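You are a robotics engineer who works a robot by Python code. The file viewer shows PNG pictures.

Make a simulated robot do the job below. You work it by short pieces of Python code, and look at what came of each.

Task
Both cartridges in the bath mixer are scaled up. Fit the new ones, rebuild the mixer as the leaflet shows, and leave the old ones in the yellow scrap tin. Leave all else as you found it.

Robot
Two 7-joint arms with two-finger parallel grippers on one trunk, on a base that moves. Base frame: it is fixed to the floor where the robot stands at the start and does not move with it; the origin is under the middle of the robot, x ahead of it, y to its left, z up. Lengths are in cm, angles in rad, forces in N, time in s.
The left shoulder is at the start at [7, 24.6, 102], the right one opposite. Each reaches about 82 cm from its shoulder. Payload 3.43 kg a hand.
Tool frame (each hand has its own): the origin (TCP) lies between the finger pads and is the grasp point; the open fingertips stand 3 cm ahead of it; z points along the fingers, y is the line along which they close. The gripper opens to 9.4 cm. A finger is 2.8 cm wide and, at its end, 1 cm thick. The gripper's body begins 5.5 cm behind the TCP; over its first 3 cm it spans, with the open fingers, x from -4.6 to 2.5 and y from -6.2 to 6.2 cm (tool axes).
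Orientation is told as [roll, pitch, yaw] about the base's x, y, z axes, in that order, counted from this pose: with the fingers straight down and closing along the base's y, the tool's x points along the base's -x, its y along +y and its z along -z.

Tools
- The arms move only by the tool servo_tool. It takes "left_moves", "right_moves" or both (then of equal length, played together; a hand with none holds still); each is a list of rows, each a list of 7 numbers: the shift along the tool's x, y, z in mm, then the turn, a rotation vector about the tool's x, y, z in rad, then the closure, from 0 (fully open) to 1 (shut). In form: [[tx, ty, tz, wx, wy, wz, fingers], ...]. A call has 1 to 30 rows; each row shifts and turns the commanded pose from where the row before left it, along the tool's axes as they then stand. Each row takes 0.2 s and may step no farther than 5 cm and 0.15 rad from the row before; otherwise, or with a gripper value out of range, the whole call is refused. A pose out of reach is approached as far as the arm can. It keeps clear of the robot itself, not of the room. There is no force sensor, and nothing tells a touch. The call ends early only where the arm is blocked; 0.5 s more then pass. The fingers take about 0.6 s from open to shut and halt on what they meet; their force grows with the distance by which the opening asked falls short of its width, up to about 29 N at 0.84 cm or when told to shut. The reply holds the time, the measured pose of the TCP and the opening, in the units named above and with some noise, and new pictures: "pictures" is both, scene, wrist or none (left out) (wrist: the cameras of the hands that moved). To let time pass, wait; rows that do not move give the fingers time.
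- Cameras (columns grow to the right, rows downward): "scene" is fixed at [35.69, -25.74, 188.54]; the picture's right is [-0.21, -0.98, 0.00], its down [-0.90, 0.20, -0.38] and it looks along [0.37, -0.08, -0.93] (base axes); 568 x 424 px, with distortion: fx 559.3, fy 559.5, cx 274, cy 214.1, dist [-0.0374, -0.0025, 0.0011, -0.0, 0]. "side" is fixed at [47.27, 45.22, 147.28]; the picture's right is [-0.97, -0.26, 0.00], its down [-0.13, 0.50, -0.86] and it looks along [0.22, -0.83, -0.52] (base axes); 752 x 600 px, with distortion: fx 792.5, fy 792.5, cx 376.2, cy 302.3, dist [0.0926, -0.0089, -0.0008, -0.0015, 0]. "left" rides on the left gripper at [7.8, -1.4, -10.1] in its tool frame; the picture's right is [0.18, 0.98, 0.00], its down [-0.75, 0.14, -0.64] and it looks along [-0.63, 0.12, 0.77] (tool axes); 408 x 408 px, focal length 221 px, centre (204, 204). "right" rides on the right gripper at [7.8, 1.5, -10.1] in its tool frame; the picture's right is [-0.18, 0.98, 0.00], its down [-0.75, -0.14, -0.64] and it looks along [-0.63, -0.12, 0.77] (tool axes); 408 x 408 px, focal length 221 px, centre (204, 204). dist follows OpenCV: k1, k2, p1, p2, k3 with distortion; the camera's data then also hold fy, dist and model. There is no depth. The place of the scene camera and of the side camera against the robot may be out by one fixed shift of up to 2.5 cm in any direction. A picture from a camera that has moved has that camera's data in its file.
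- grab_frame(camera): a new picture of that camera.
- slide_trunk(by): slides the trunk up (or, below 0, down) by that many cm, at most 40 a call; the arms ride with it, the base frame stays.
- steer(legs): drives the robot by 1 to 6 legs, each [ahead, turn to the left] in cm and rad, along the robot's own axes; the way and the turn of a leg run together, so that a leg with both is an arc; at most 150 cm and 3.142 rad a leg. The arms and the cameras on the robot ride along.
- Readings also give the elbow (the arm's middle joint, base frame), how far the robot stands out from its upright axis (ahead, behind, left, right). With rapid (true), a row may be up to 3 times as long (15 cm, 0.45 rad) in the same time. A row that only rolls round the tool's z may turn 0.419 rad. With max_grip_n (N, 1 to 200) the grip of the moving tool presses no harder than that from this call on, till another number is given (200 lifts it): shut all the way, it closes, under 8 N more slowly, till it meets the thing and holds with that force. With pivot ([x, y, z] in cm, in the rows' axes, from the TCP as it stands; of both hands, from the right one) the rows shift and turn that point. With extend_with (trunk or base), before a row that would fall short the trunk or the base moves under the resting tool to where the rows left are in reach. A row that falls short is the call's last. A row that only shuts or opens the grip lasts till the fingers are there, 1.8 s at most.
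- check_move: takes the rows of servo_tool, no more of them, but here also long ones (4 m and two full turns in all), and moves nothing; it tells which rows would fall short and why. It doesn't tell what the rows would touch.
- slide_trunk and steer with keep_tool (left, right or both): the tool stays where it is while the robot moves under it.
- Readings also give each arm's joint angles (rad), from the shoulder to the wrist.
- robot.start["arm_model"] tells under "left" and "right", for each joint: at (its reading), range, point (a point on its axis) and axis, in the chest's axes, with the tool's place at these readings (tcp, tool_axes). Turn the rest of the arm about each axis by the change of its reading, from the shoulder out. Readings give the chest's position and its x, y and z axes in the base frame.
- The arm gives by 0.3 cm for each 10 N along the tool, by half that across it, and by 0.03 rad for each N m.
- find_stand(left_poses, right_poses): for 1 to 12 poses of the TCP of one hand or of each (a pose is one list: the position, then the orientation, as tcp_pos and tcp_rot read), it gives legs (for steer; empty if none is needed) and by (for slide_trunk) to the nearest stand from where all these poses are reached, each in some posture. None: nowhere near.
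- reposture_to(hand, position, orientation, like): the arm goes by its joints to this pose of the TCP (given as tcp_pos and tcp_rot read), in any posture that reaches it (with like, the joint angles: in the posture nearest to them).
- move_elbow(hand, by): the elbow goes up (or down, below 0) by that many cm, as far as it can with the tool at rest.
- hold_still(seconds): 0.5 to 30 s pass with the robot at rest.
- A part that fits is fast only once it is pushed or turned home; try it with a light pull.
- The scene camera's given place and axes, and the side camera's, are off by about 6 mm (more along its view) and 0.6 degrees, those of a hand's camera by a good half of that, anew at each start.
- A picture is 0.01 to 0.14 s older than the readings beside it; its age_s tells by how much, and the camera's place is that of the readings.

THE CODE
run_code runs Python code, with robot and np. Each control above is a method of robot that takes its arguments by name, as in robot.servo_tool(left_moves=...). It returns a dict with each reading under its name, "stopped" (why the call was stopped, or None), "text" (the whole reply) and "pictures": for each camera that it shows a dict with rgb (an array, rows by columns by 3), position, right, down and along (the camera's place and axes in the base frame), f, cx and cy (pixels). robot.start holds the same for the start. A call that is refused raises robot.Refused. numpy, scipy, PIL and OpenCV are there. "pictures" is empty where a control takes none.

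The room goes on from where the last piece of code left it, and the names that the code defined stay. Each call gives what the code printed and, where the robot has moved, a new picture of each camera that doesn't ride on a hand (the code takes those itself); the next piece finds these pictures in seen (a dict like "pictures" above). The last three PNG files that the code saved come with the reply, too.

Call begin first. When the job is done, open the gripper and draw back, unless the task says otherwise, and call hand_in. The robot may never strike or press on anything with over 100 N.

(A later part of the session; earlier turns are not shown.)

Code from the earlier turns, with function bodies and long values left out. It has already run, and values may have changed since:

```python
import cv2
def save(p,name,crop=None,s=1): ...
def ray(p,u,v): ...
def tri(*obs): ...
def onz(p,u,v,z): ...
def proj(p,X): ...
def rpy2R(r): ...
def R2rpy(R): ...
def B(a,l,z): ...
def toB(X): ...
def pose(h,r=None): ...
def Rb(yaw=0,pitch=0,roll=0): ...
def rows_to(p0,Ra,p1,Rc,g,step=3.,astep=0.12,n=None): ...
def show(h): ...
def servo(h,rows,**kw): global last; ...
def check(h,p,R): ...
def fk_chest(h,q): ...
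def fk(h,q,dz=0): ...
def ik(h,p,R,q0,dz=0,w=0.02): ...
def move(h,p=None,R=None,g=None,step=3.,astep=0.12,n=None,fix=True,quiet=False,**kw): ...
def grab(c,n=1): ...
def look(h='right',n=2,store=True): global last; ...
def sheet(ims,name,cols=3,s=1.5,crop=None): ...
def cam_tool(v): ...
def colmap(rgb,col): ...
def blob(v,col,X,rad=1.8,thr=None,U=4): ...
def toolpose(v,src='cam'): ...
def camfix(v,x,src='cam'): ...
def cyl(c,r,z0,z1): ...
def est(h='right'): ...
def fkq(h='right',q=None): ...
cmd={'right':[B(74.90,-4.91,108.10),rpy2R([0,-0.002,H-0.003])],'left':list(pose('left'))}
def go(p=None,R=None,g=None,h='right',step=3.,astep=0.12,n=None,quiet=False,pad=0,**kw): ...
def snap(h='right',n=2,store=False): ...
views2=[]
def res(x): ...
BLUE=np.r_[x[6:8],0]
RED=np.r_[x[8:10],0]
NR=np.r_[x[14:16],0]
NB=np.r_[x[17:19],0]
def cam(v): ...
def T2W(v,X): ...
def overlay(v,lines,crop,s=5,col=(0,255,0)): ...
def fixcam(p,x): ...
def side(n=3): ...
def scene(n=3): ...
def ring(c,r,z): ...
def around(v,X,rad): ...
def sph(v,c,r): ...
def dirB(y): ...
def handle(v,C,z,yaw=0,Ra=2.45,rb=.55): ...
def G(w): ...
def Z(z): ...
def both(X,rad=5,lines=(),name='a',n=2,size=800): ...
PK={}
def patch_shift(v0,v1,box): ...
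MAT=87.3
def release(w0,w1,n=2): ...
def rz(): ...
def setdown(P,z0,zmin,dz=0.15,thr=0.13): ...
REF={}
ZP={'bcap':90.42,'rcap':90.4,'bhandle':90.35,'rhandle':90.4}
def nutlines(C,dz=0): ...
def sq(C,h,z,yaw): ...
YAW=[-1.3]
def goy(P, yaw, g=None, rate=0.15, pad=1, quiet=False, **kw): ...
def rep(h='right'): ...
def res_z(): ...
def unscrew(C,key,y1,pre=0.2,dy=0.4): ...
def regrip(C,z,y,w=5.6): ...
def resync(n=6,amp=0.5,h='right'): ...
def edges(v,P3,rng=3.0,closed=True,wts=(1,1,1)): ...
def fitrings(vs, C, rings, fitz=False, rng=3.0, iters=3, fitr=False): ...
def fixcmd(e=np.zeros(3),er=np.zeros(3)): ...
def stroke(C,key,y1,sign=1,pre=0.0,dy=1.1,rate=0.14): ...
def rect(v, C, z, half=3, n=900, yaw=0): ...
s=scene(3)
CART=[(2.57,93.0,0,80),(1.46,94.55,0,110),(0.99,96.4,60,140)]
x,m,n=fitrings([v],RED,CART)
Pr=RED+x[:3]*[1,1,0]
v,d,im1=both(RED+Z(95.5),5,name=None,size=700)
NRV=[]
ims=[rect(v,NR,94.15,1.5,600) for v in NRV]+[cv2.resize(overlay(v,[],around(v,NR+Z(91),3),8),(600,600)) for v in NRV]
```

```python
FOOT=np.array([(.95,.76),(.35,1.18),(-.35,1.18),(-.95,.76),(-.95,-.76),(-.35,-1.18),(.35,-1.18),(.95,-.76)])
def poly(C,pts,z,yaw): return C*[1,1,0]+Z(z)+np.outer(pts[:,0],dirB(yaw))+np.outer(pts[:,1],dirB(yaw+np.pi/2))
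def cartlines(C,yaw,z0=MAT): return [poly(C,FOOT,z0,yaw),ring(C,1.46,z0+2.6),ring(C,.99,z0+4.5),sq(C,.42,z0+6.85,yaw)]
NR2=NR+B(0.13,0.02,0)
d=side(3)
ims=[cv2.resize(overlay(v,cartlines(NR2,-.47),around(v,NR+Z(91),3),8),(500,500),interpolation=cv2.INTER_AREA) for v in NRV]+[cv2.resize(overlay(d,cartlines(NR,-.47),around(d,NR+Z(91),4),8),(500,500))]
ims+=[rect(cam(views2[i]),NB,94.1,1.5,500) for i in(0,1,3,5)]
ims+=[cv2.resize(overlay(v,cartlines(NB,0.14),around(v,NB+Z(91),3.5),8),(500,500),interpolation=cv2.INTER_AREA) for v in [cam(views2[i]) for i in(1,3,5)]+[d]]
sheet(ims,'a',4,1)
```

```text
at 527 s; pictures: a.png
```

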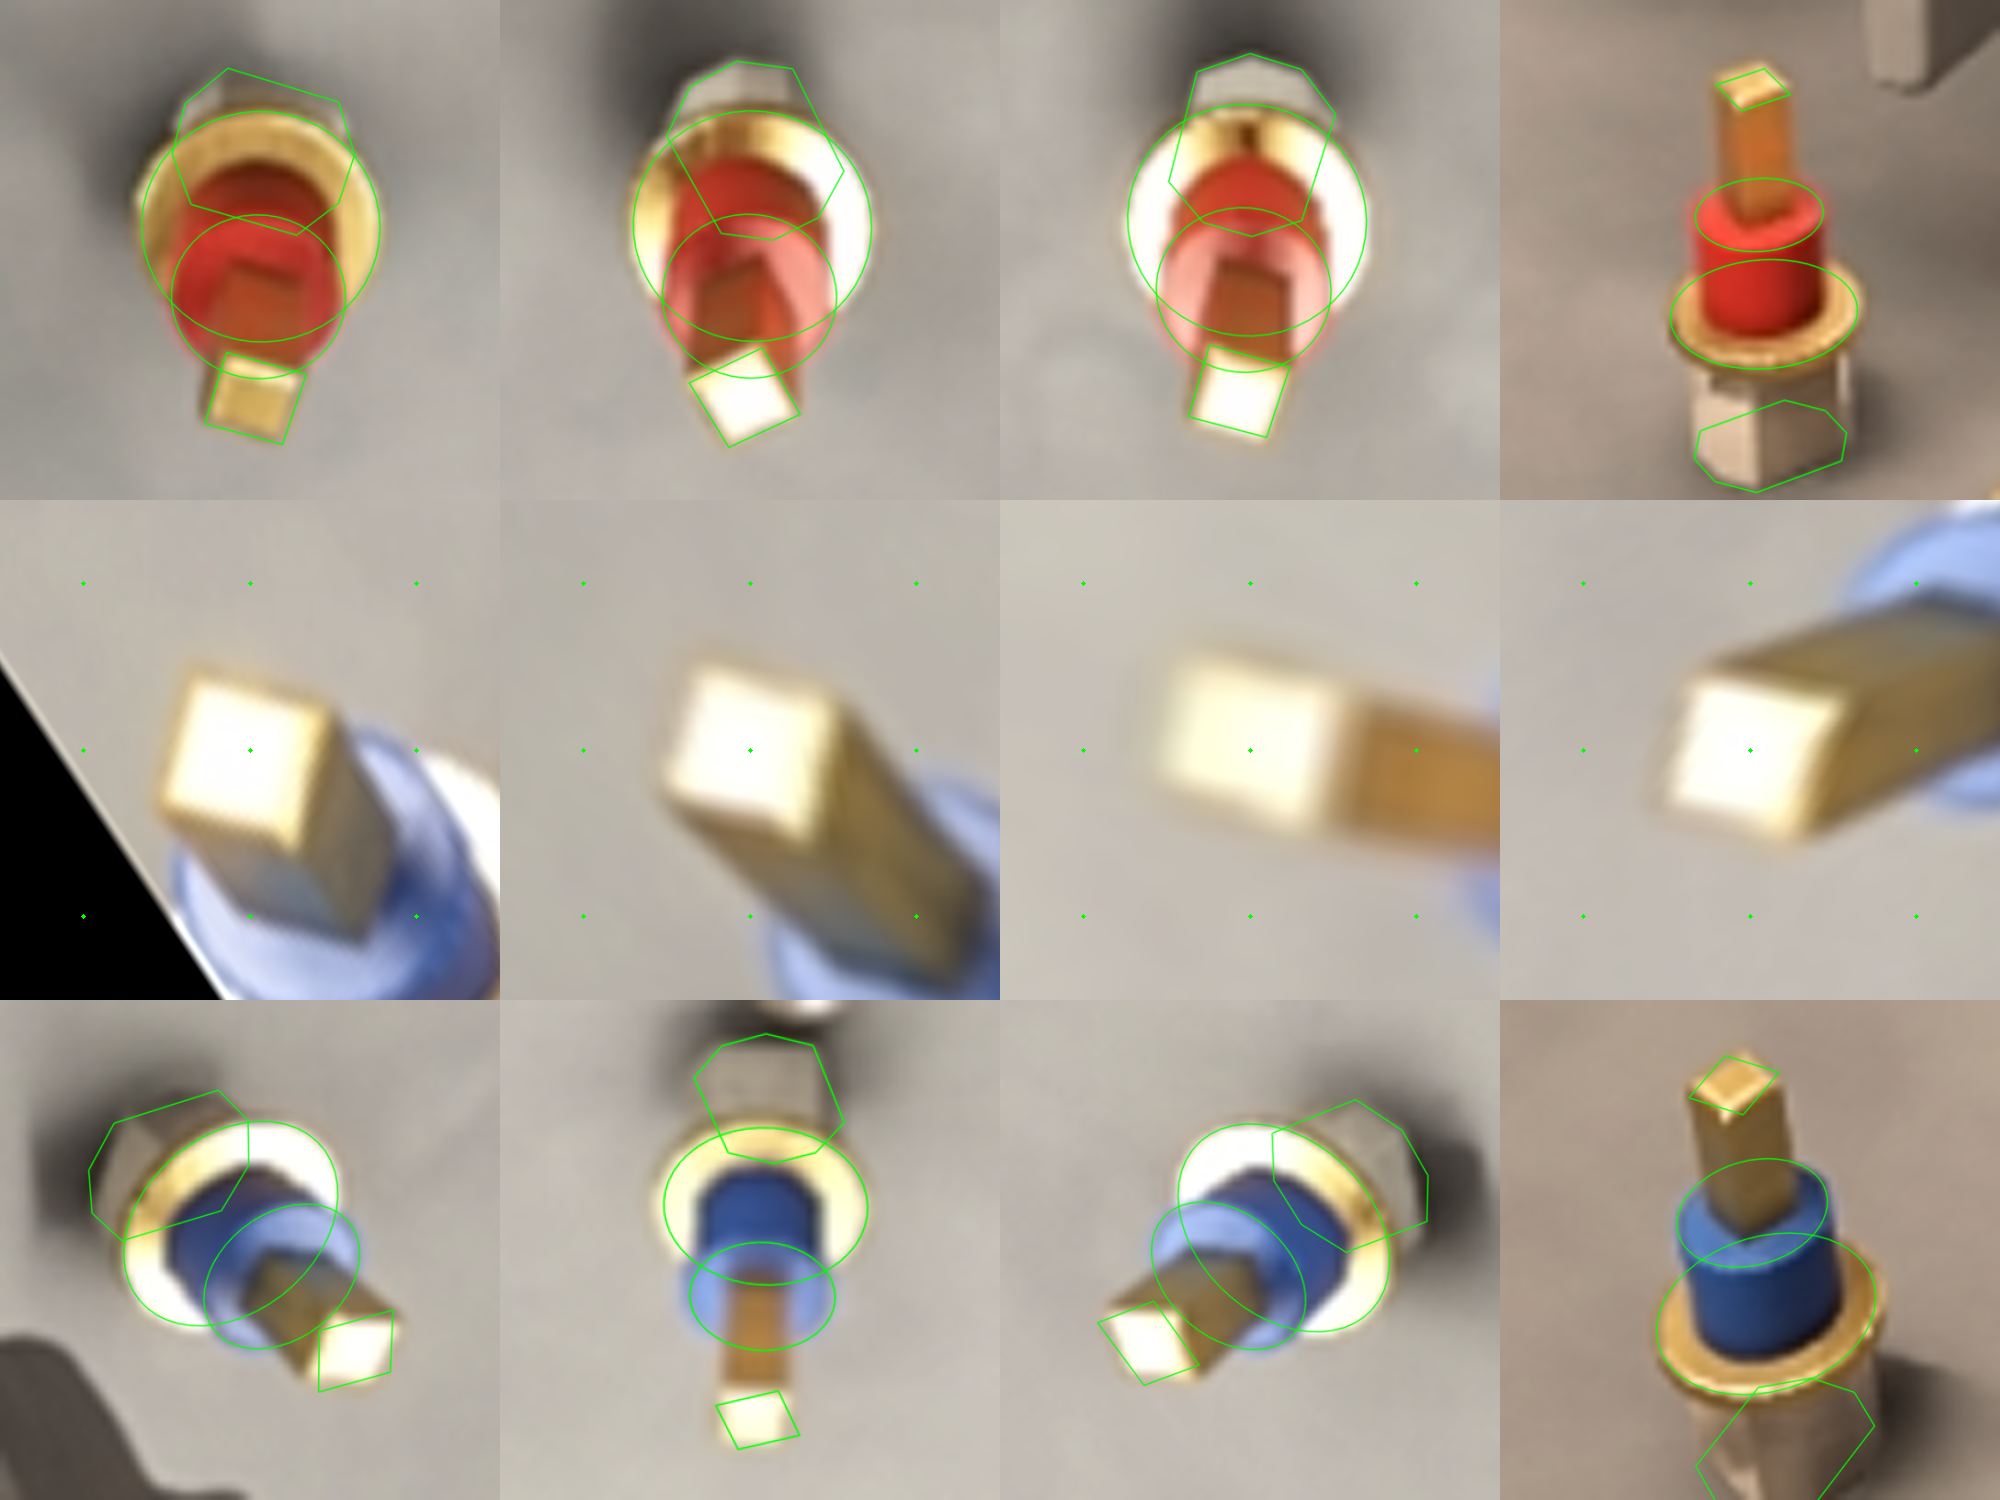

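```python
go(NR2+Z(99),Rb(-0.47),g=G(3.2),quiet=True);go(NR2+Z(95.12),step=1,pad=4)
NEWC=[(1.5,89.9,0,110),(1.0,91.8,60,140)]
v=cam(snap());x,m,n=fitrings([v],NR2,NEWC);print(toB(x[:3]),m,n)
im0=rect(v,NR2,94.15,1.5,600,yaw=-0.47)
assert np.linalg.norm(x[:2])<0.25
go(NR2+x[:3]+Z(95.12),pad=2)
go(g=1,pad=2,max_grip_n=12);go(g=1,pad=1,max_grip_n=200)
vg=cam(snap())
go(cmd['right'][0]+Z(1),step=.5,quiet=True);go(NR2+Z(106),step=2,pad=1)
go(RED+Z(106),Rb(0),pad=2);YAW[0]=0
go(RED+Z(102.9),step=1,pad=4)
v,d,im1=both(RED+Z(95.5),5,name=None,size=700)
v0,d0=REF['r_old_above'];X=RED+Z(95.5)
im2=np.hstack([cv2.resize(overlay(v0,[],around(v0,X,5),6),(700,700)),cv2.resize(overlay(d0,[],around(d0,X,5),8),(700,700))])
save(np.vstack([im1,im2]),'a');save(im0,'b')
```

```text
cmd [ 83.41 -11.38  95.12] yaw -0.47 | tcp- [-0.   -0.11  0.  ] fk- [-0.06 -0.11  0.12] [-0.002 -0.001  0.002] w 3.2 q7 1.44 t 532.8
[-0.09  0.   -0.  ] 0.28589202213476755 51
cmd [ 83.32 -11.38  95.12] yaw -0.47 | tcp- [-0.07  0.04 -0.01] fk- [-0.05 -0.08  0.08] [-0.001  0.    -0.   ] w 3.2 q7 1.442 t 533.5
cmd [ 83.32 -11.38  95.12] yaw -0.47 | tcp- [-0.07  0.03  0.  ] fk- [-0.05 -0.18  0.02] [-0.003  0.001 -0.   ] w 0.86 q7 1.44 t 535.5
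cmd [ 83.32 -11.38  95.12] yaw -0.47 | tcp- [-0.06  0.05  0.  ] fk- [-0.06 -0.11  0.02] [-0.003  0.001 -0.   ] w 0.86 q7 1.442 t 536.0
cmd [ 83.41 -11.38 106.  ] yaw -0.47 | tcp- [-0.1  -0.   -0.04] fk- [-0.13 -0.04  0.07] [-0.001  0.    -0.   ] w 0.86 q7 1.491 t 538.6
cmd [ 75.11   3.58 106.  ] yaw 0.00 | tcp- [-0.01 -0.06 -0.07] fk- [-0.08 -0.03  0.18] [-0.003 -0.004 -0.006] w 0.86 q7 1.379 t 540.4
cmd [ 75.11   3.58 102.9 ] yaw 0.00 | tcp- [0.03 0.01 0.11] fk- [-0.05  0.01  0.1 ] [-0.005 -0.004 -0.009] w 0.86 q7 1.379 t 542.1
at 542 s; pictures: scene, side, a.png, b.png
```

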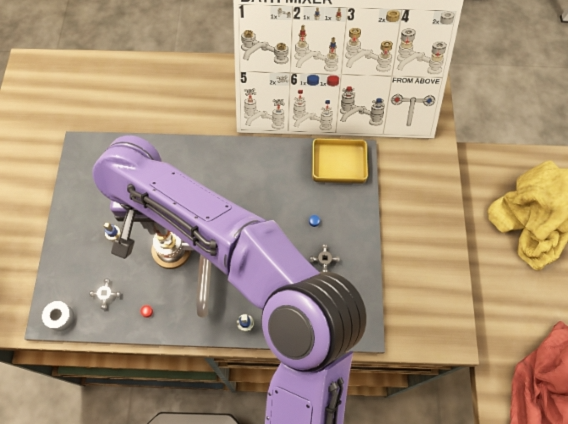

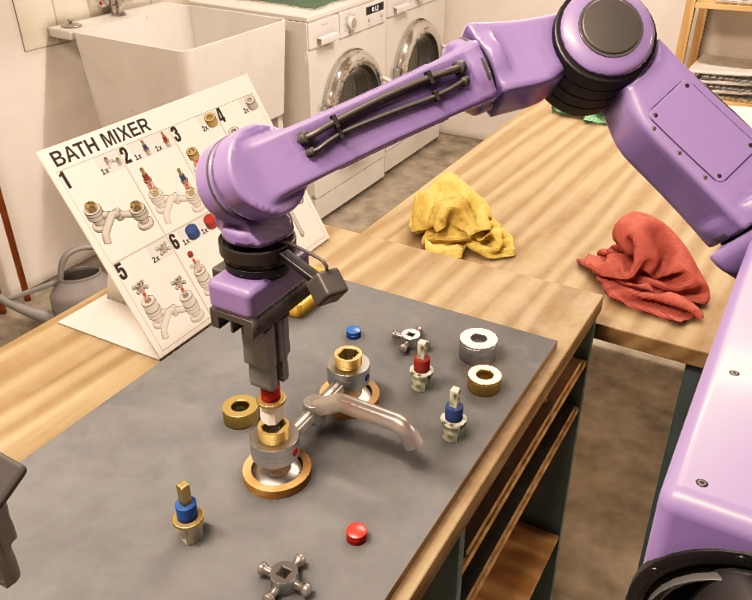

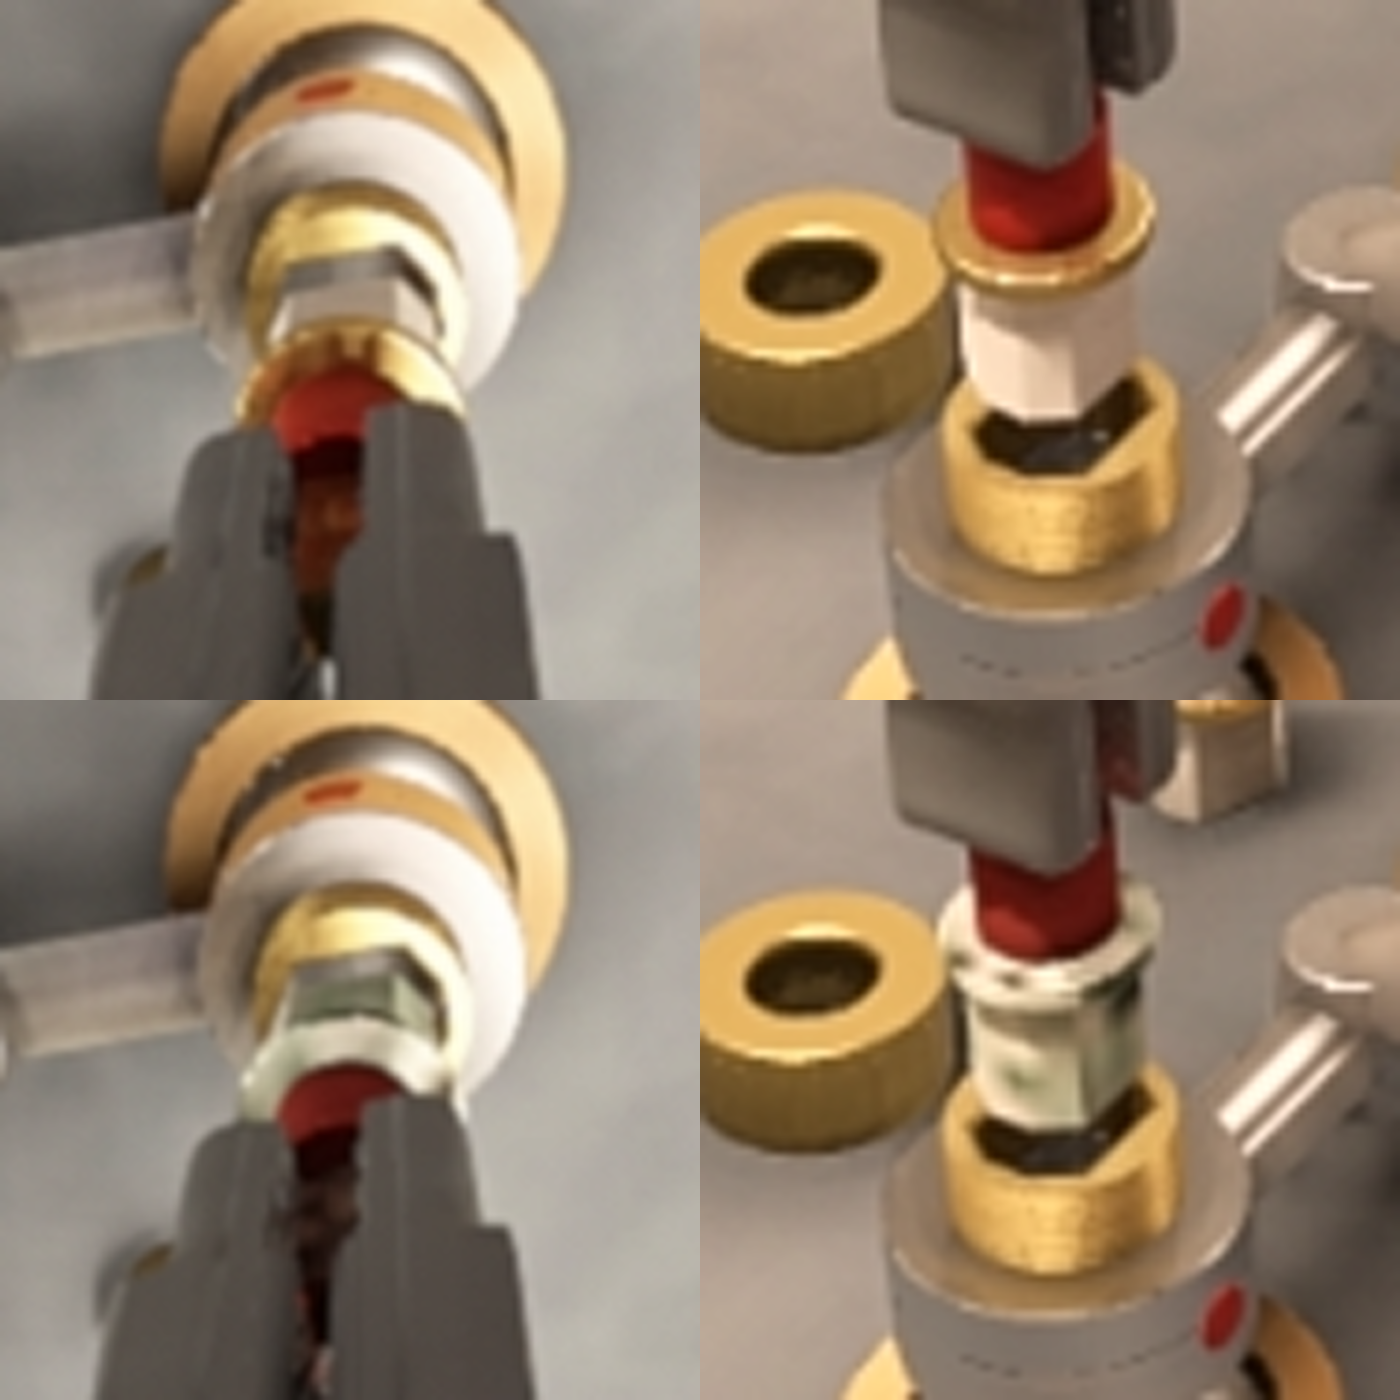

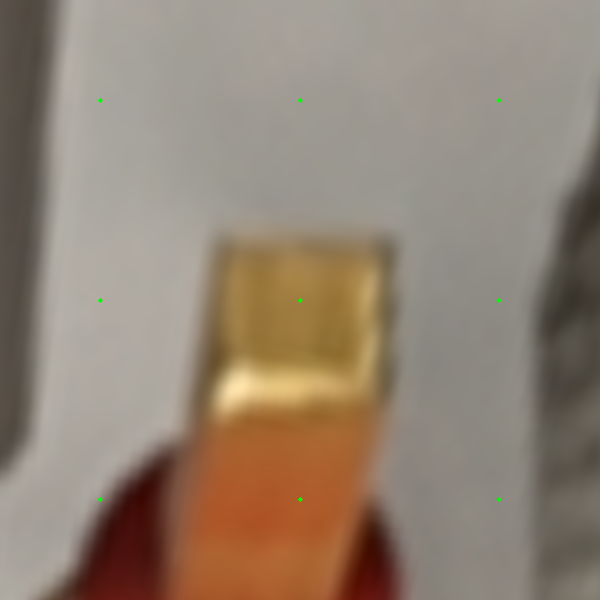

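```python
def descend(P,zs,R=None,thr=0.28):
    out=[]
    for z in zs:
        go(P*[1,1,0]+Z(z),R,pad=2,quiet=True);r=rz();e=toB(pose('right')[0]-cmd['right'][0])
        out.append('%.2f:%.2f(%.2f,%.2f)'%(z,r,e[0],e[1]))
        if r>thr: print(' '.join(out),'BLOCKED');return False
    print(' '.join(out));return True
Pi=RED+B(-0.04,-0.06,0)
ok=descend(Pi,[102.5,102.2,102.0,101.8,101.6,101.3,101.0,100.6,100.2,99.95],Rb(0.004))
v,d,_=both(RED+Z(95.5),5)
```

```text
102.50:-0.01(-0.01,0.12) 102.20:-0.01(-0.06,0.07) 102.00:-0.01(0.14,0.06) 101.80:0.01(-0.03,0.17) 101.60:-0.04(-0.09,0.09) 101.30:-0.06(-0.01,0.01) 101.00:0.07(-0.01,0.09) 100.60:0.14(0.06,0.01) 100.20:0.01(-0.03,0.03) 99.95:0.02(-0.03,-0.00)
at 550 s; pictures: scene, side, a.png
```

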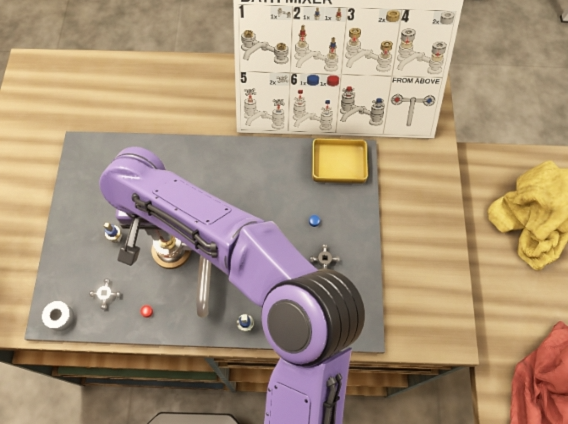

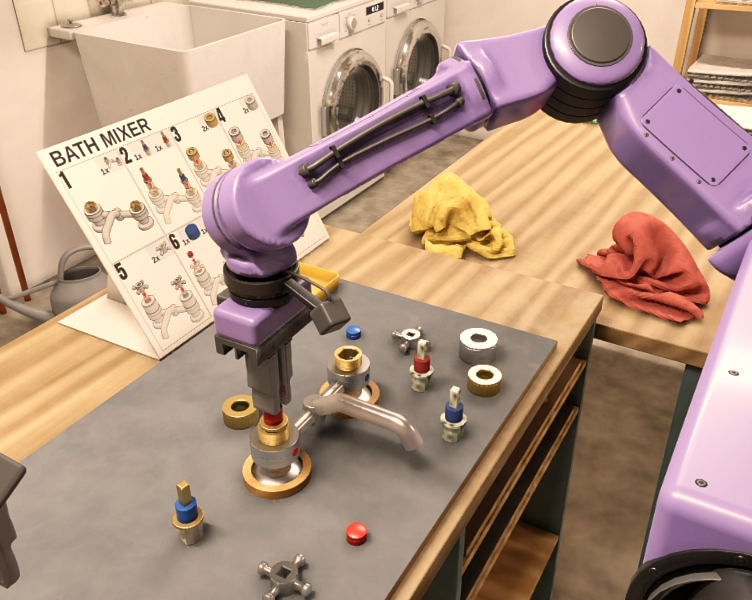

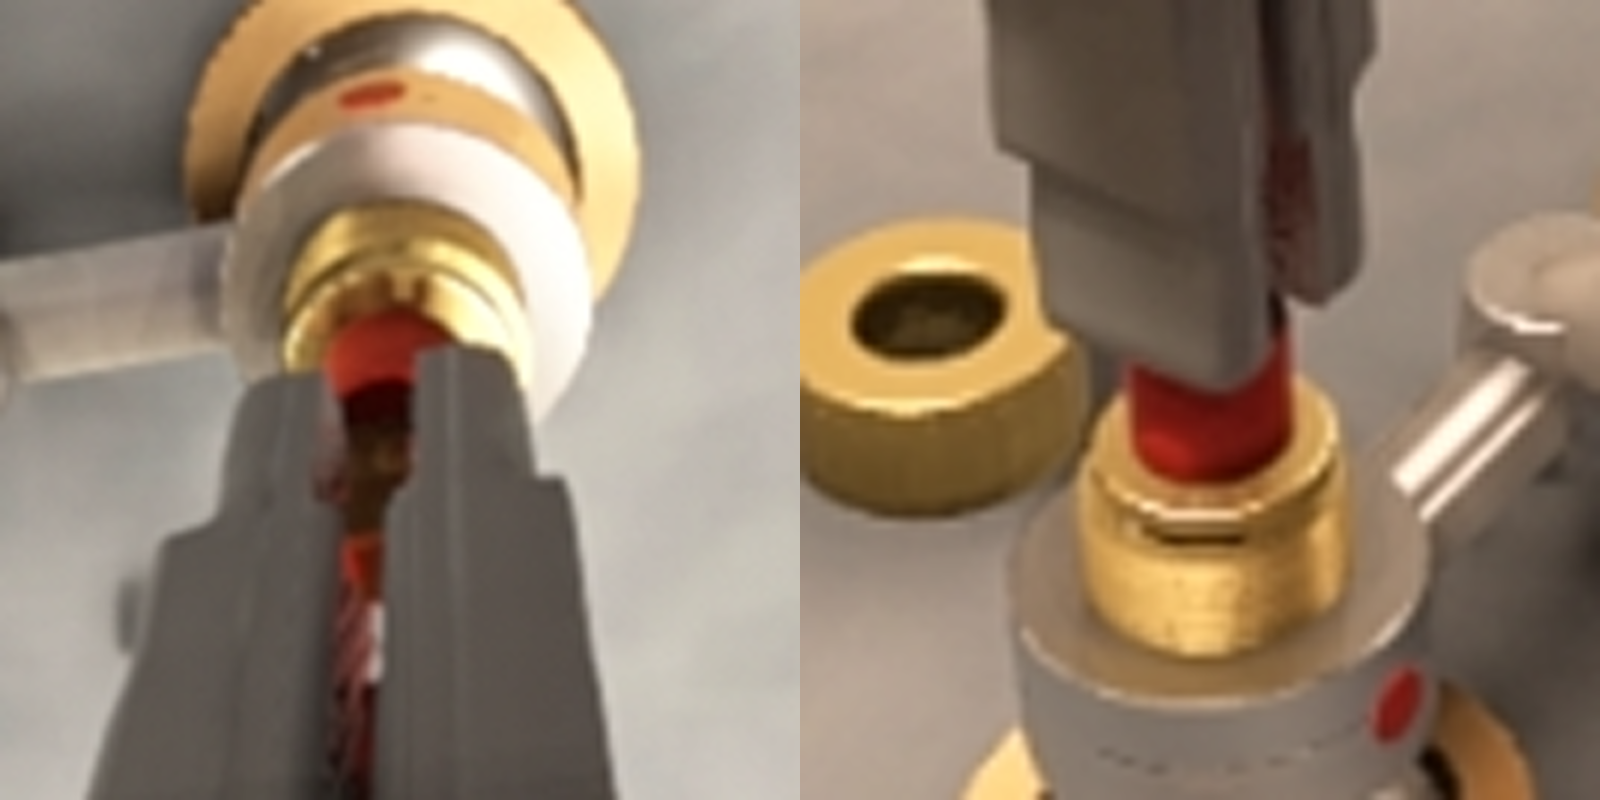

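```python
descend(Pi,[99.75,99.6,99.45,99.3,99.2],thr=0.45)
go(Pi+Z(99.65),pad=1,quiet=True);release(0.9,3.5)
v=cam(snap());L=[ring(RED,r,z) for r,z,_,_ in CART]+[sq(RED,.42,98.7,0)]
im0=both(RED+Z(95.5),4.5,lines=L,name=None,size=700)[2]
go(Pi+Z(105),step=1.5,quiet=True)
go(NB+Z(105),g=G(5),quiet=True)
print(check('right',NB+Z(95),Rb(1.3)))
go(NB+Z(99),Rb(1.3),pad=4);v=cam(snap(n=3))
x,m,n=fitrings([v],NB,NEWC);print(toB(x[:3]),m,n)
NB2=NB+x[:3]*[1,1,0];d=side(3)
im1=np.hstack([cv2.resize(overlay(v,cartlines(NB2,1.3),around(v,NB+Z(91),3),8),(700,700),interpolation=cv2.INTER_AREA),rect(v,NB2,94.15,1.5,700,yaw=1.3)])
save(np.vstack([im0,im1]),'a')
```

```text
99.75:0.05(-0.09,0.16) 99.60:0.14(-0.09,0.16) 99.45:0.29(-0.09,0.15) 99.30:0.46(-0.08,0.15) BLOCKED
cmd [75.07  3.52 99.65] yaw 0.00 | tcp- [ 0.05 -0.01 -0.04] fk- [ 0.04 -0.05  0.03] [-0.001 -0.003 -0.001] w 3.48 q7 1.363 t 555.1
every row is in reach
cmd [77.53 14.77 99.  ] yaw 1.30 | tcp- [-0.05 -0.01 -0.2 ] fk- [-0.04 -0.09 -0.02] [-0.003 -0.007 -0.005] w 5.04 q7 0.246 t 560.8
[ 0.1   0.16 -0.  ] 0.1917083214372608 43
at 561 s; pictures: scene, side, a.png
```

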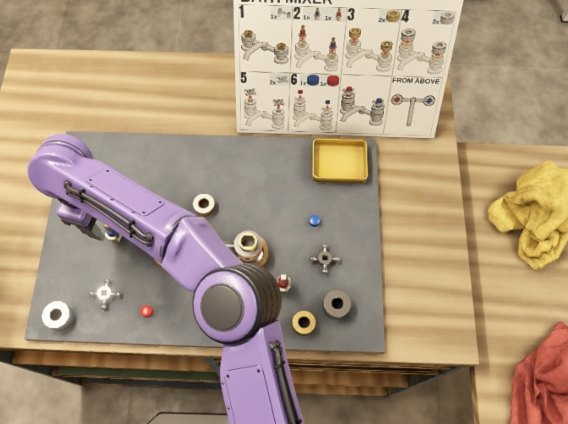

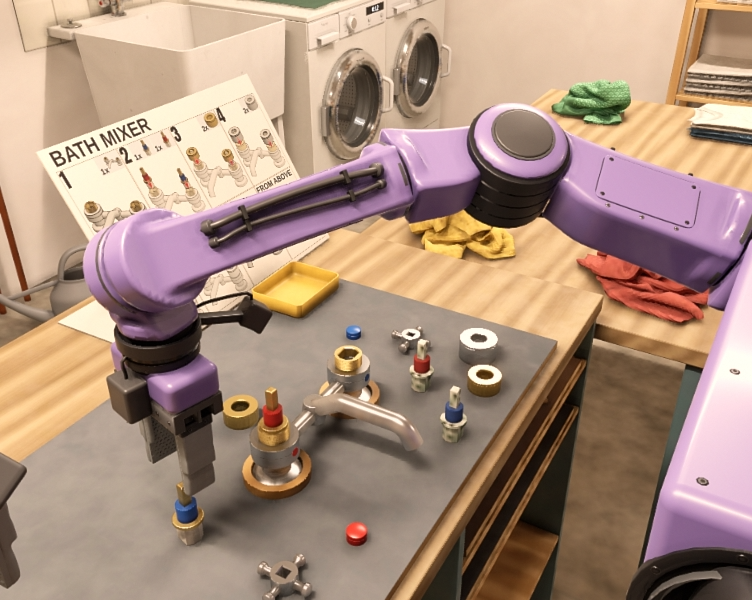

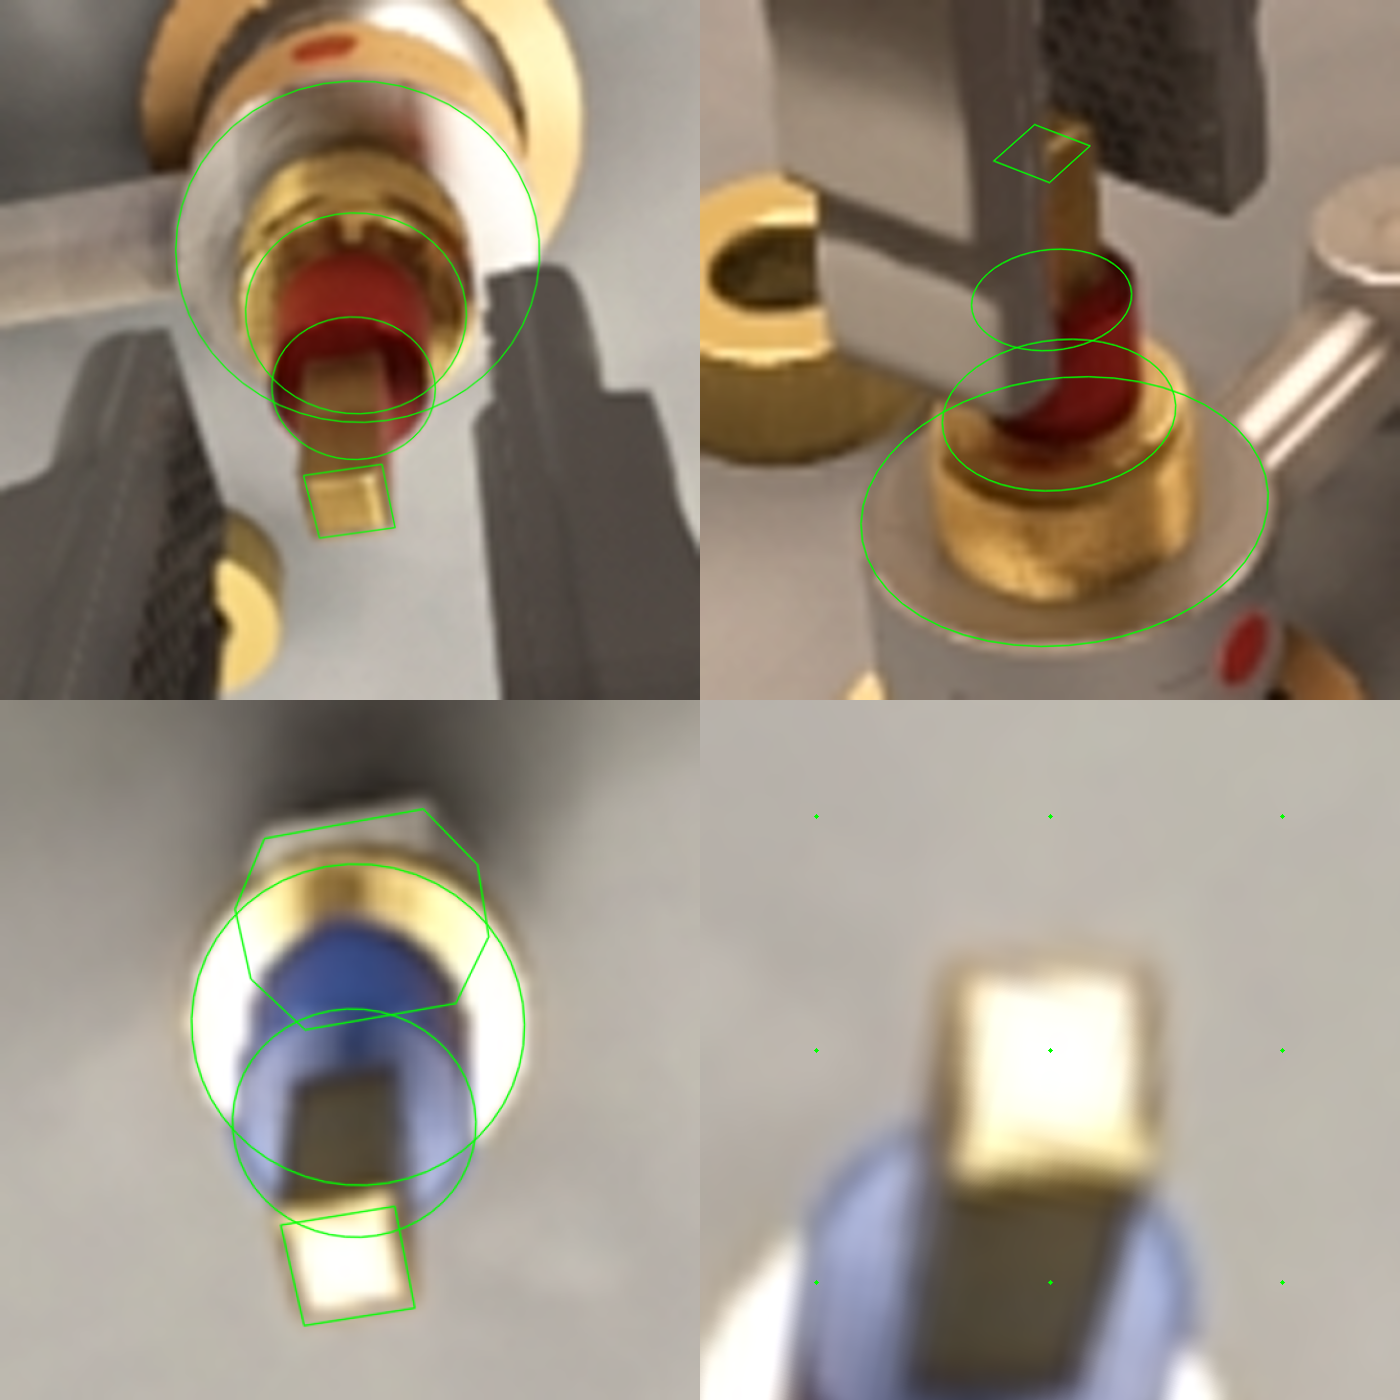

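```python
NB2=NB+x[:3]*[.8,.8,0]
go(NB2+Z(99),g=G(3.2),quiet=True);go(NB2+Z(95.15),step=1,pad=4)
v=cam(snap());x,m,n=fitrings([v],NB2,NEWC);print(toB(x[:3]),m,n)
im0=rect(v,NB2,94.15,1.5,600,yaw=1.3)
assert np.linalg.norm(x[:2])<0.25
go(NB2+x[:3]+Z(95.15),pad=2)
go(g=1,pad=2,max_grip_n=12);go(g=1,pad=1,max_grip_n=200)
go(cmd['right'][0]+Z(1),step=.5,quiet=True);go(NB2+Z(109),step=2,pad=1)
go(BLUE+Z(109),Rb(0),pad=2);YAW[0]=0
go(BLUE+Z(102.7),step=1,pad=4)
v,d,im1=both(BLUE+Z(95.5),5,name=None,size=700)
v0,d0=REF['b_old_above'];X=BLUE+Z(95.5)
im2=np.hstack([cv2.resize(overlay(v0,[],around(v0,X,5),6),(700,700)),cv2.resize(overlay(d0,[],around(d0,X,5),8),(700,700))])
save(np.vstack([im1,im2]),'a')
```

```text
cmd [77.61 14.9  95.15] yaw 1.30 | tcp- [0.1  0.05 0.04] fk- [ 0.01 -0.09  0.11] [-0.001 -0.006 -0.006] w 3.17 q7 0.213 t 563.2
[-0.15 -0.13 -0.  ] 0.2604042345448225 51
cmd [77.46 14.78 95.15] yaw 1.30 | tcp- [ 0.14  0.03 -0.02] fk- [ 0.08 -0.07  0.03] [-0.001 -0.006 -0.006] w 3.17 q7 0.23 t 564.0
cmd [77.46 14.78 95.15] yaw 1.30 | tcp- [0.16 0.   0.  ] fk- [ 0.05 -0.1   0.03] [-0.    -0.005 -0.006] w 0.79 q7 0.229 t 566.1
cmd [77.46 14.78 95.15] yaw 1.30 | tcp- [ 0.17  0.02 -0.03] fk- [ 0.09 -0.12  0.03] [-0.    -0.005 -0.006] w 0.79 q7 0.229 t 566.6
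cmd [ 77.61  14.9  109.  ] yaw 1.30 | tcp- [ 0.01  0.07 -0.1 ] fk- [-0.03  0.05 -0.08] [-0.    -0.005 -0.006] w 0.79 q7 0.298 t 569.3
cmd [ 75.05 -11.42 109.  ] yaw 0.00 | tcp- [-0.11 -0.01 -0.19] fk- [-0.16 -0.05 -0.21] [-0.005 -0.004 -0.003] w 0.79 q7 1.246 t 572.2
cmd [ 75.05 -11.42 102.7 ] yaw 0.00 | tcp- [-0.18 -0.02 -0.08] fk- [-0.12 -0.09 -0.11] [-0.005 -0.004 -0.001] w 0.79 q7 1.225 t 574.5
at 575 s; pictures: scene, side, a.png
```

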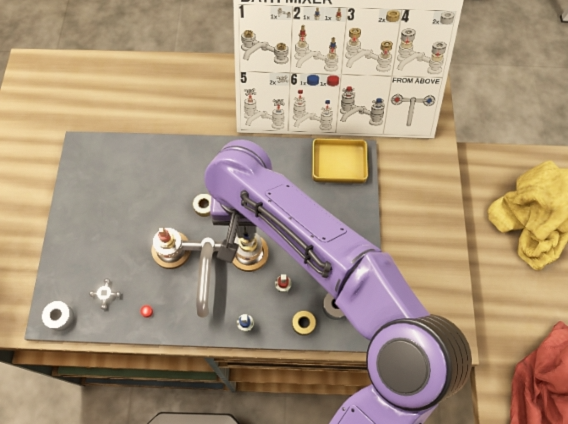

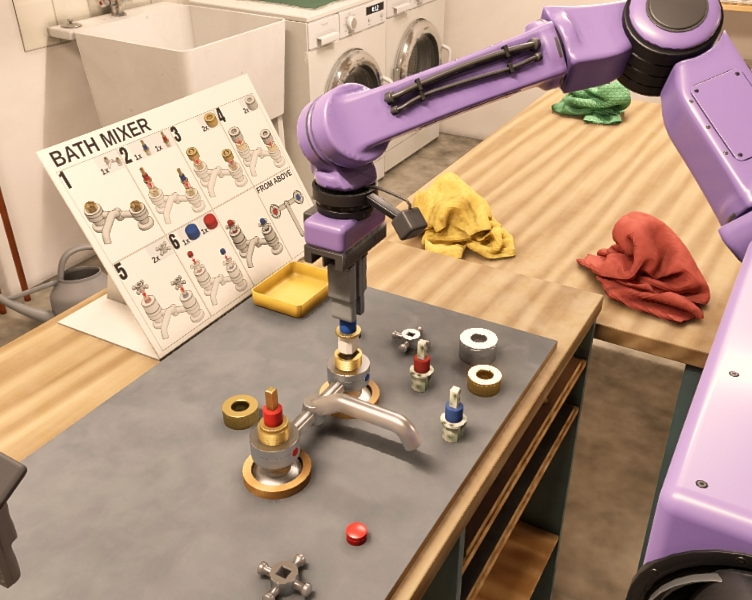

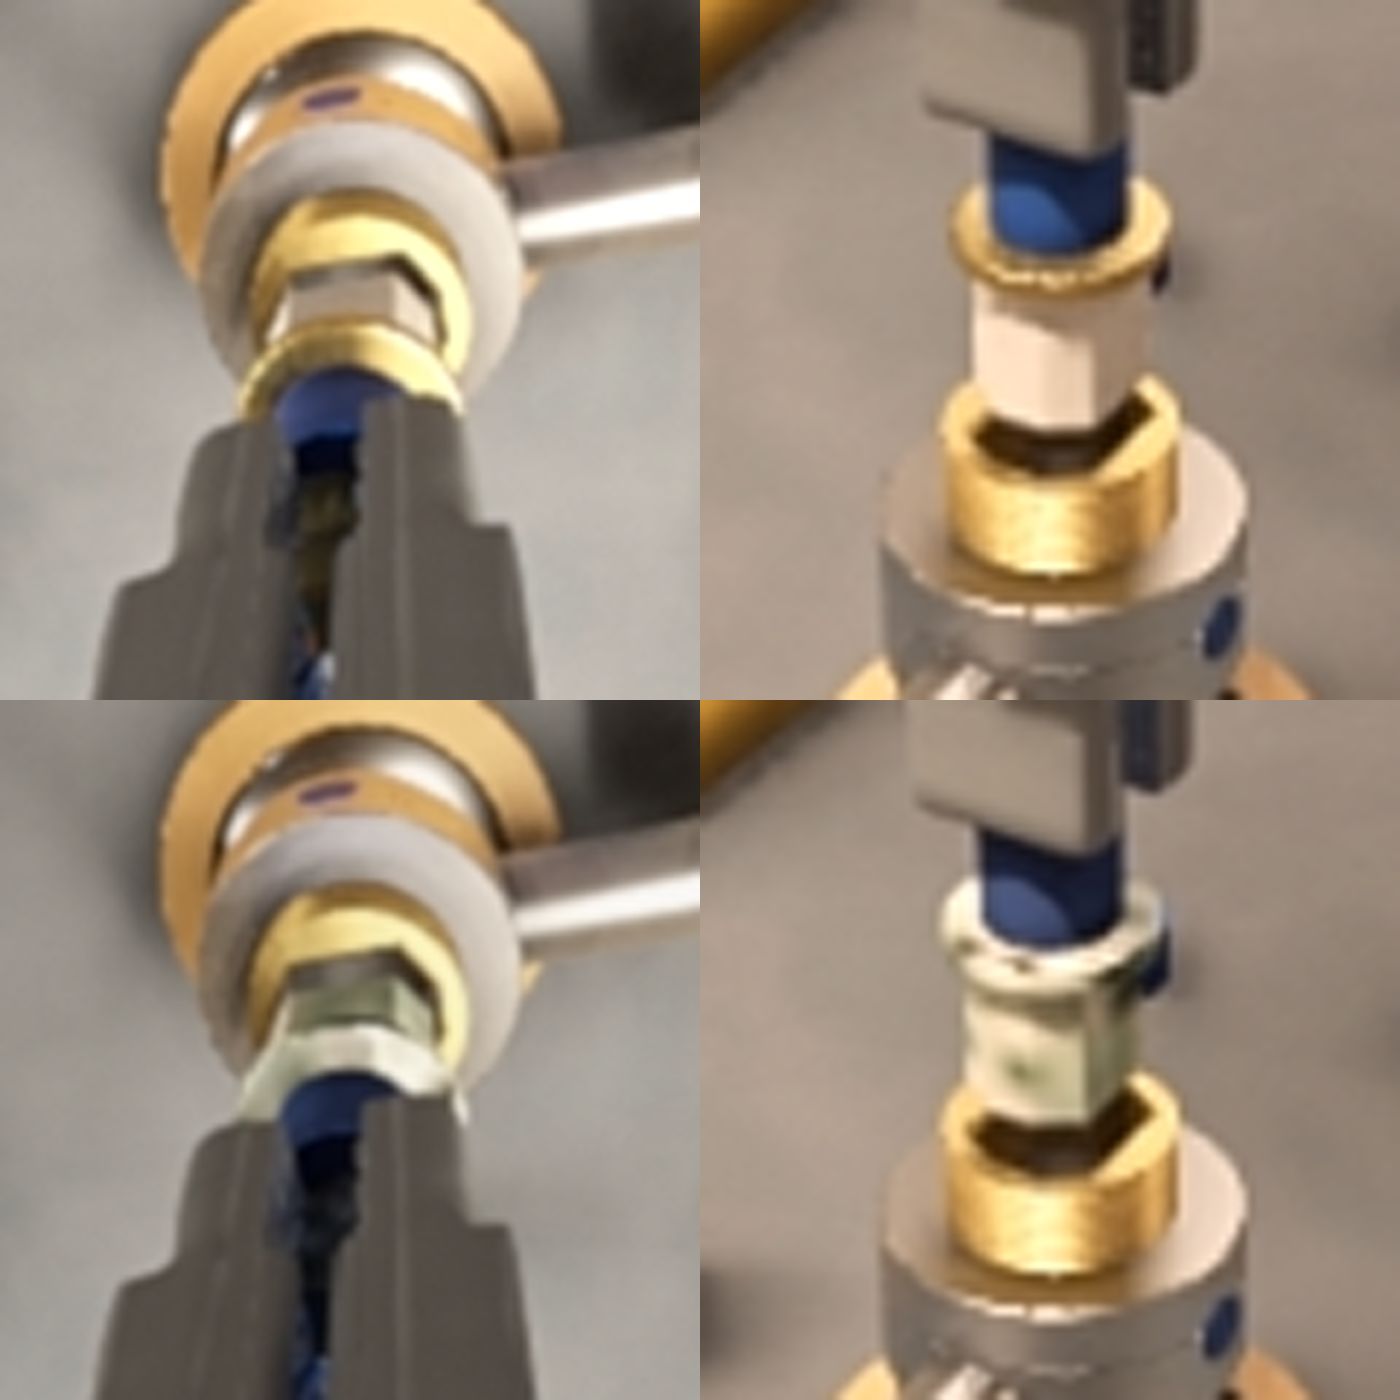

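```python
Pi=BLUE+B(0.12,0.03,0)
ok=descend(Pi,[102.6,102.3,102.1,101.9,101.7,101.4,101.0,100.6,100.2,99.95],Rb(0.0),thr=0.22)
if ok:
    descend(Pi,[99.75,99.6,99.45,99.3,99.2],thr=0.4)
    go(Pi+Z(99.7),pad=1,quiet=True)
v,d,_=both(BLUE+Z(95.5),5)
```

```text
102.60:-0.03(-0.16,0.08) 102.30:-0.07(-0.03,0.01) 102.10:-0.05(-0.12,0.01) 101.90:0.01(-0.14,0.02) 101.70:-0.08(-0.16,-0.01) 101.40:-0.05(-0.07,-0.02) 101.00:0.04(-0.13,0.07) 100.60:0.08(-0.18,-0.03) 100.20:0.05(-0.07,0.06) 99.95:0.08(-0.17,-0.07)
99.75:0.06(-0.16,0.04) 99.60:0.01(-0.27,-0.01) 99.45:0.15(-0.29,-0.00) 99.30:0.31(-0.29,-0.01) 99.20:0.40(-0.30,-0.01)
at 586 s; pictures: scene, side, a.png
```

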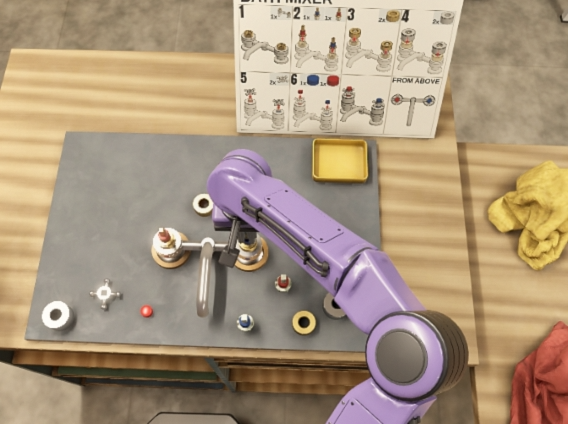

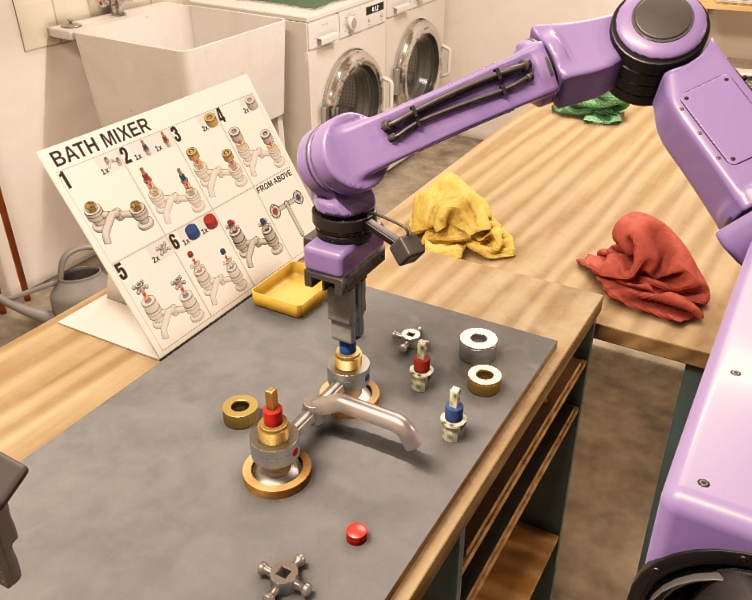

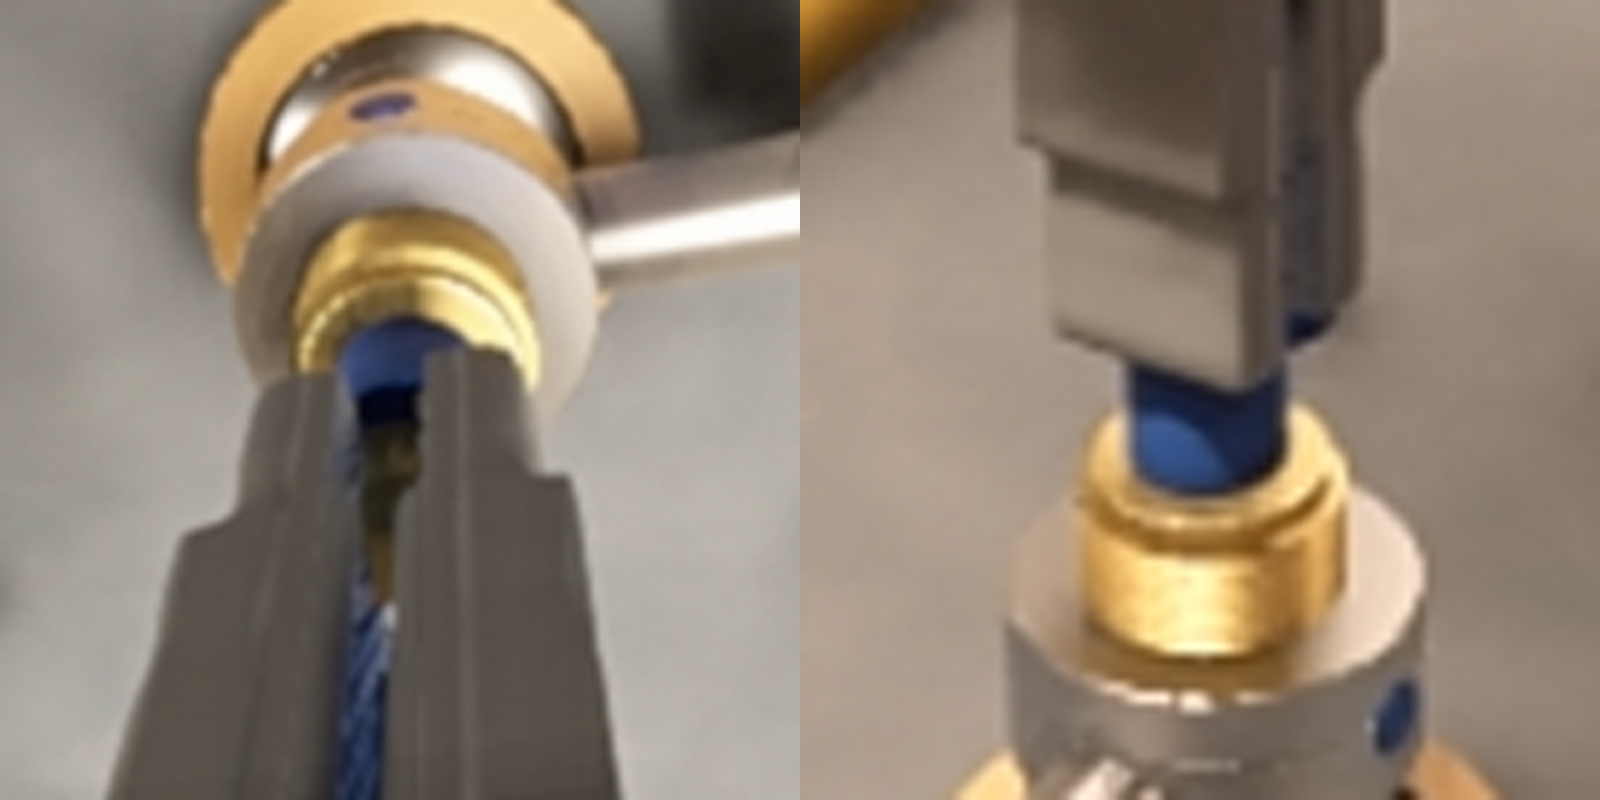

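```python
release(0.9,3.5)
go(Pi+Z(105),step=1.5,quiet=True,g=G(3.5))
e,er=resync(6);fixcmd(e,er)
go(BLUE+Z(105),Rb(0),g=G(5.8),quiet=True)
go(BLUE+Z(100),step=1.5,pad=4)
v=cam(snap());x,m,n=fitrings([v],BLUE,CART);print('blue axis',toB(x[:3]),m,n)
im0=both(BLUE+Z(95.5),4.5,lines=[ring(BLUE,r,z) for r,z,_,_ in CART]+[sq(BLUE,.42,98.7,0)],name=None,size=600)[2]
go(BLUE+Z(105),quiet=True)
Pn=B(61.7,-22.1,0)
go(Pn+Z(105),Rb(-1.05),quiet=True);go(Pn+Z(95),step=2,pad=4)
NUTM=[(2.09,MAT+1.95,0,180),(1.12,MAT+1.95,0,180)]
v=cam(snap());x,m,n=fitrings([v],Pn,NUTM,rng=5,fitr=True);print(toB(x[:3]),x[3:],m,n)
Pn2=Pn+x[:3]
im1=both(Pn+Z(89),6,lines=[ring(Pn2,r,z) for r,z,_,_ in NUTM],name=None,size=600)[2]
save(np.vstack([im0,im1]),'a')
```

```text
cmd [ 75.17 -11.39  99.7 ] yaw 0.00 | tcp- [-0.27  0.01 -0.09] fk- [-0.12 -0.03  0.03] [-0.003 -0.009 -0.001] w 3.49 q7 1.223 t 587.9
resync [ 0.03 -0.04 -0.04] sd [0.07 0.06 0.09] [-0.0053 -0.0057 -0.0022]
cmd [ 75.05 -11.42 100.  ] yaw 0.00 | tcp- [-0.16 -0.05 -0.08] fk- [-0.19 -0.04  0.03] [ 0.005  0.003 -0.002] w 5.79 q7 1.211 t 596.1
blue axis [ 0.2   0.04 -0.  ] 0.23346559559798827 73
cmd [ 61.7 -22.1  95. ] yaw -1.05 | tcp- [-0.1  -0.04 -0.2 ] fk- [-0.19  0.02 -0.23] [-0.     0.002  0.   ] w 5.79 q7 2.416 t 601.3
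[ 0.    0.05 -0.  ] [ 0.02096258 -0.04274738] 0.12186458242049482 99
at 601 s; pictures: scene, side, a.png
```

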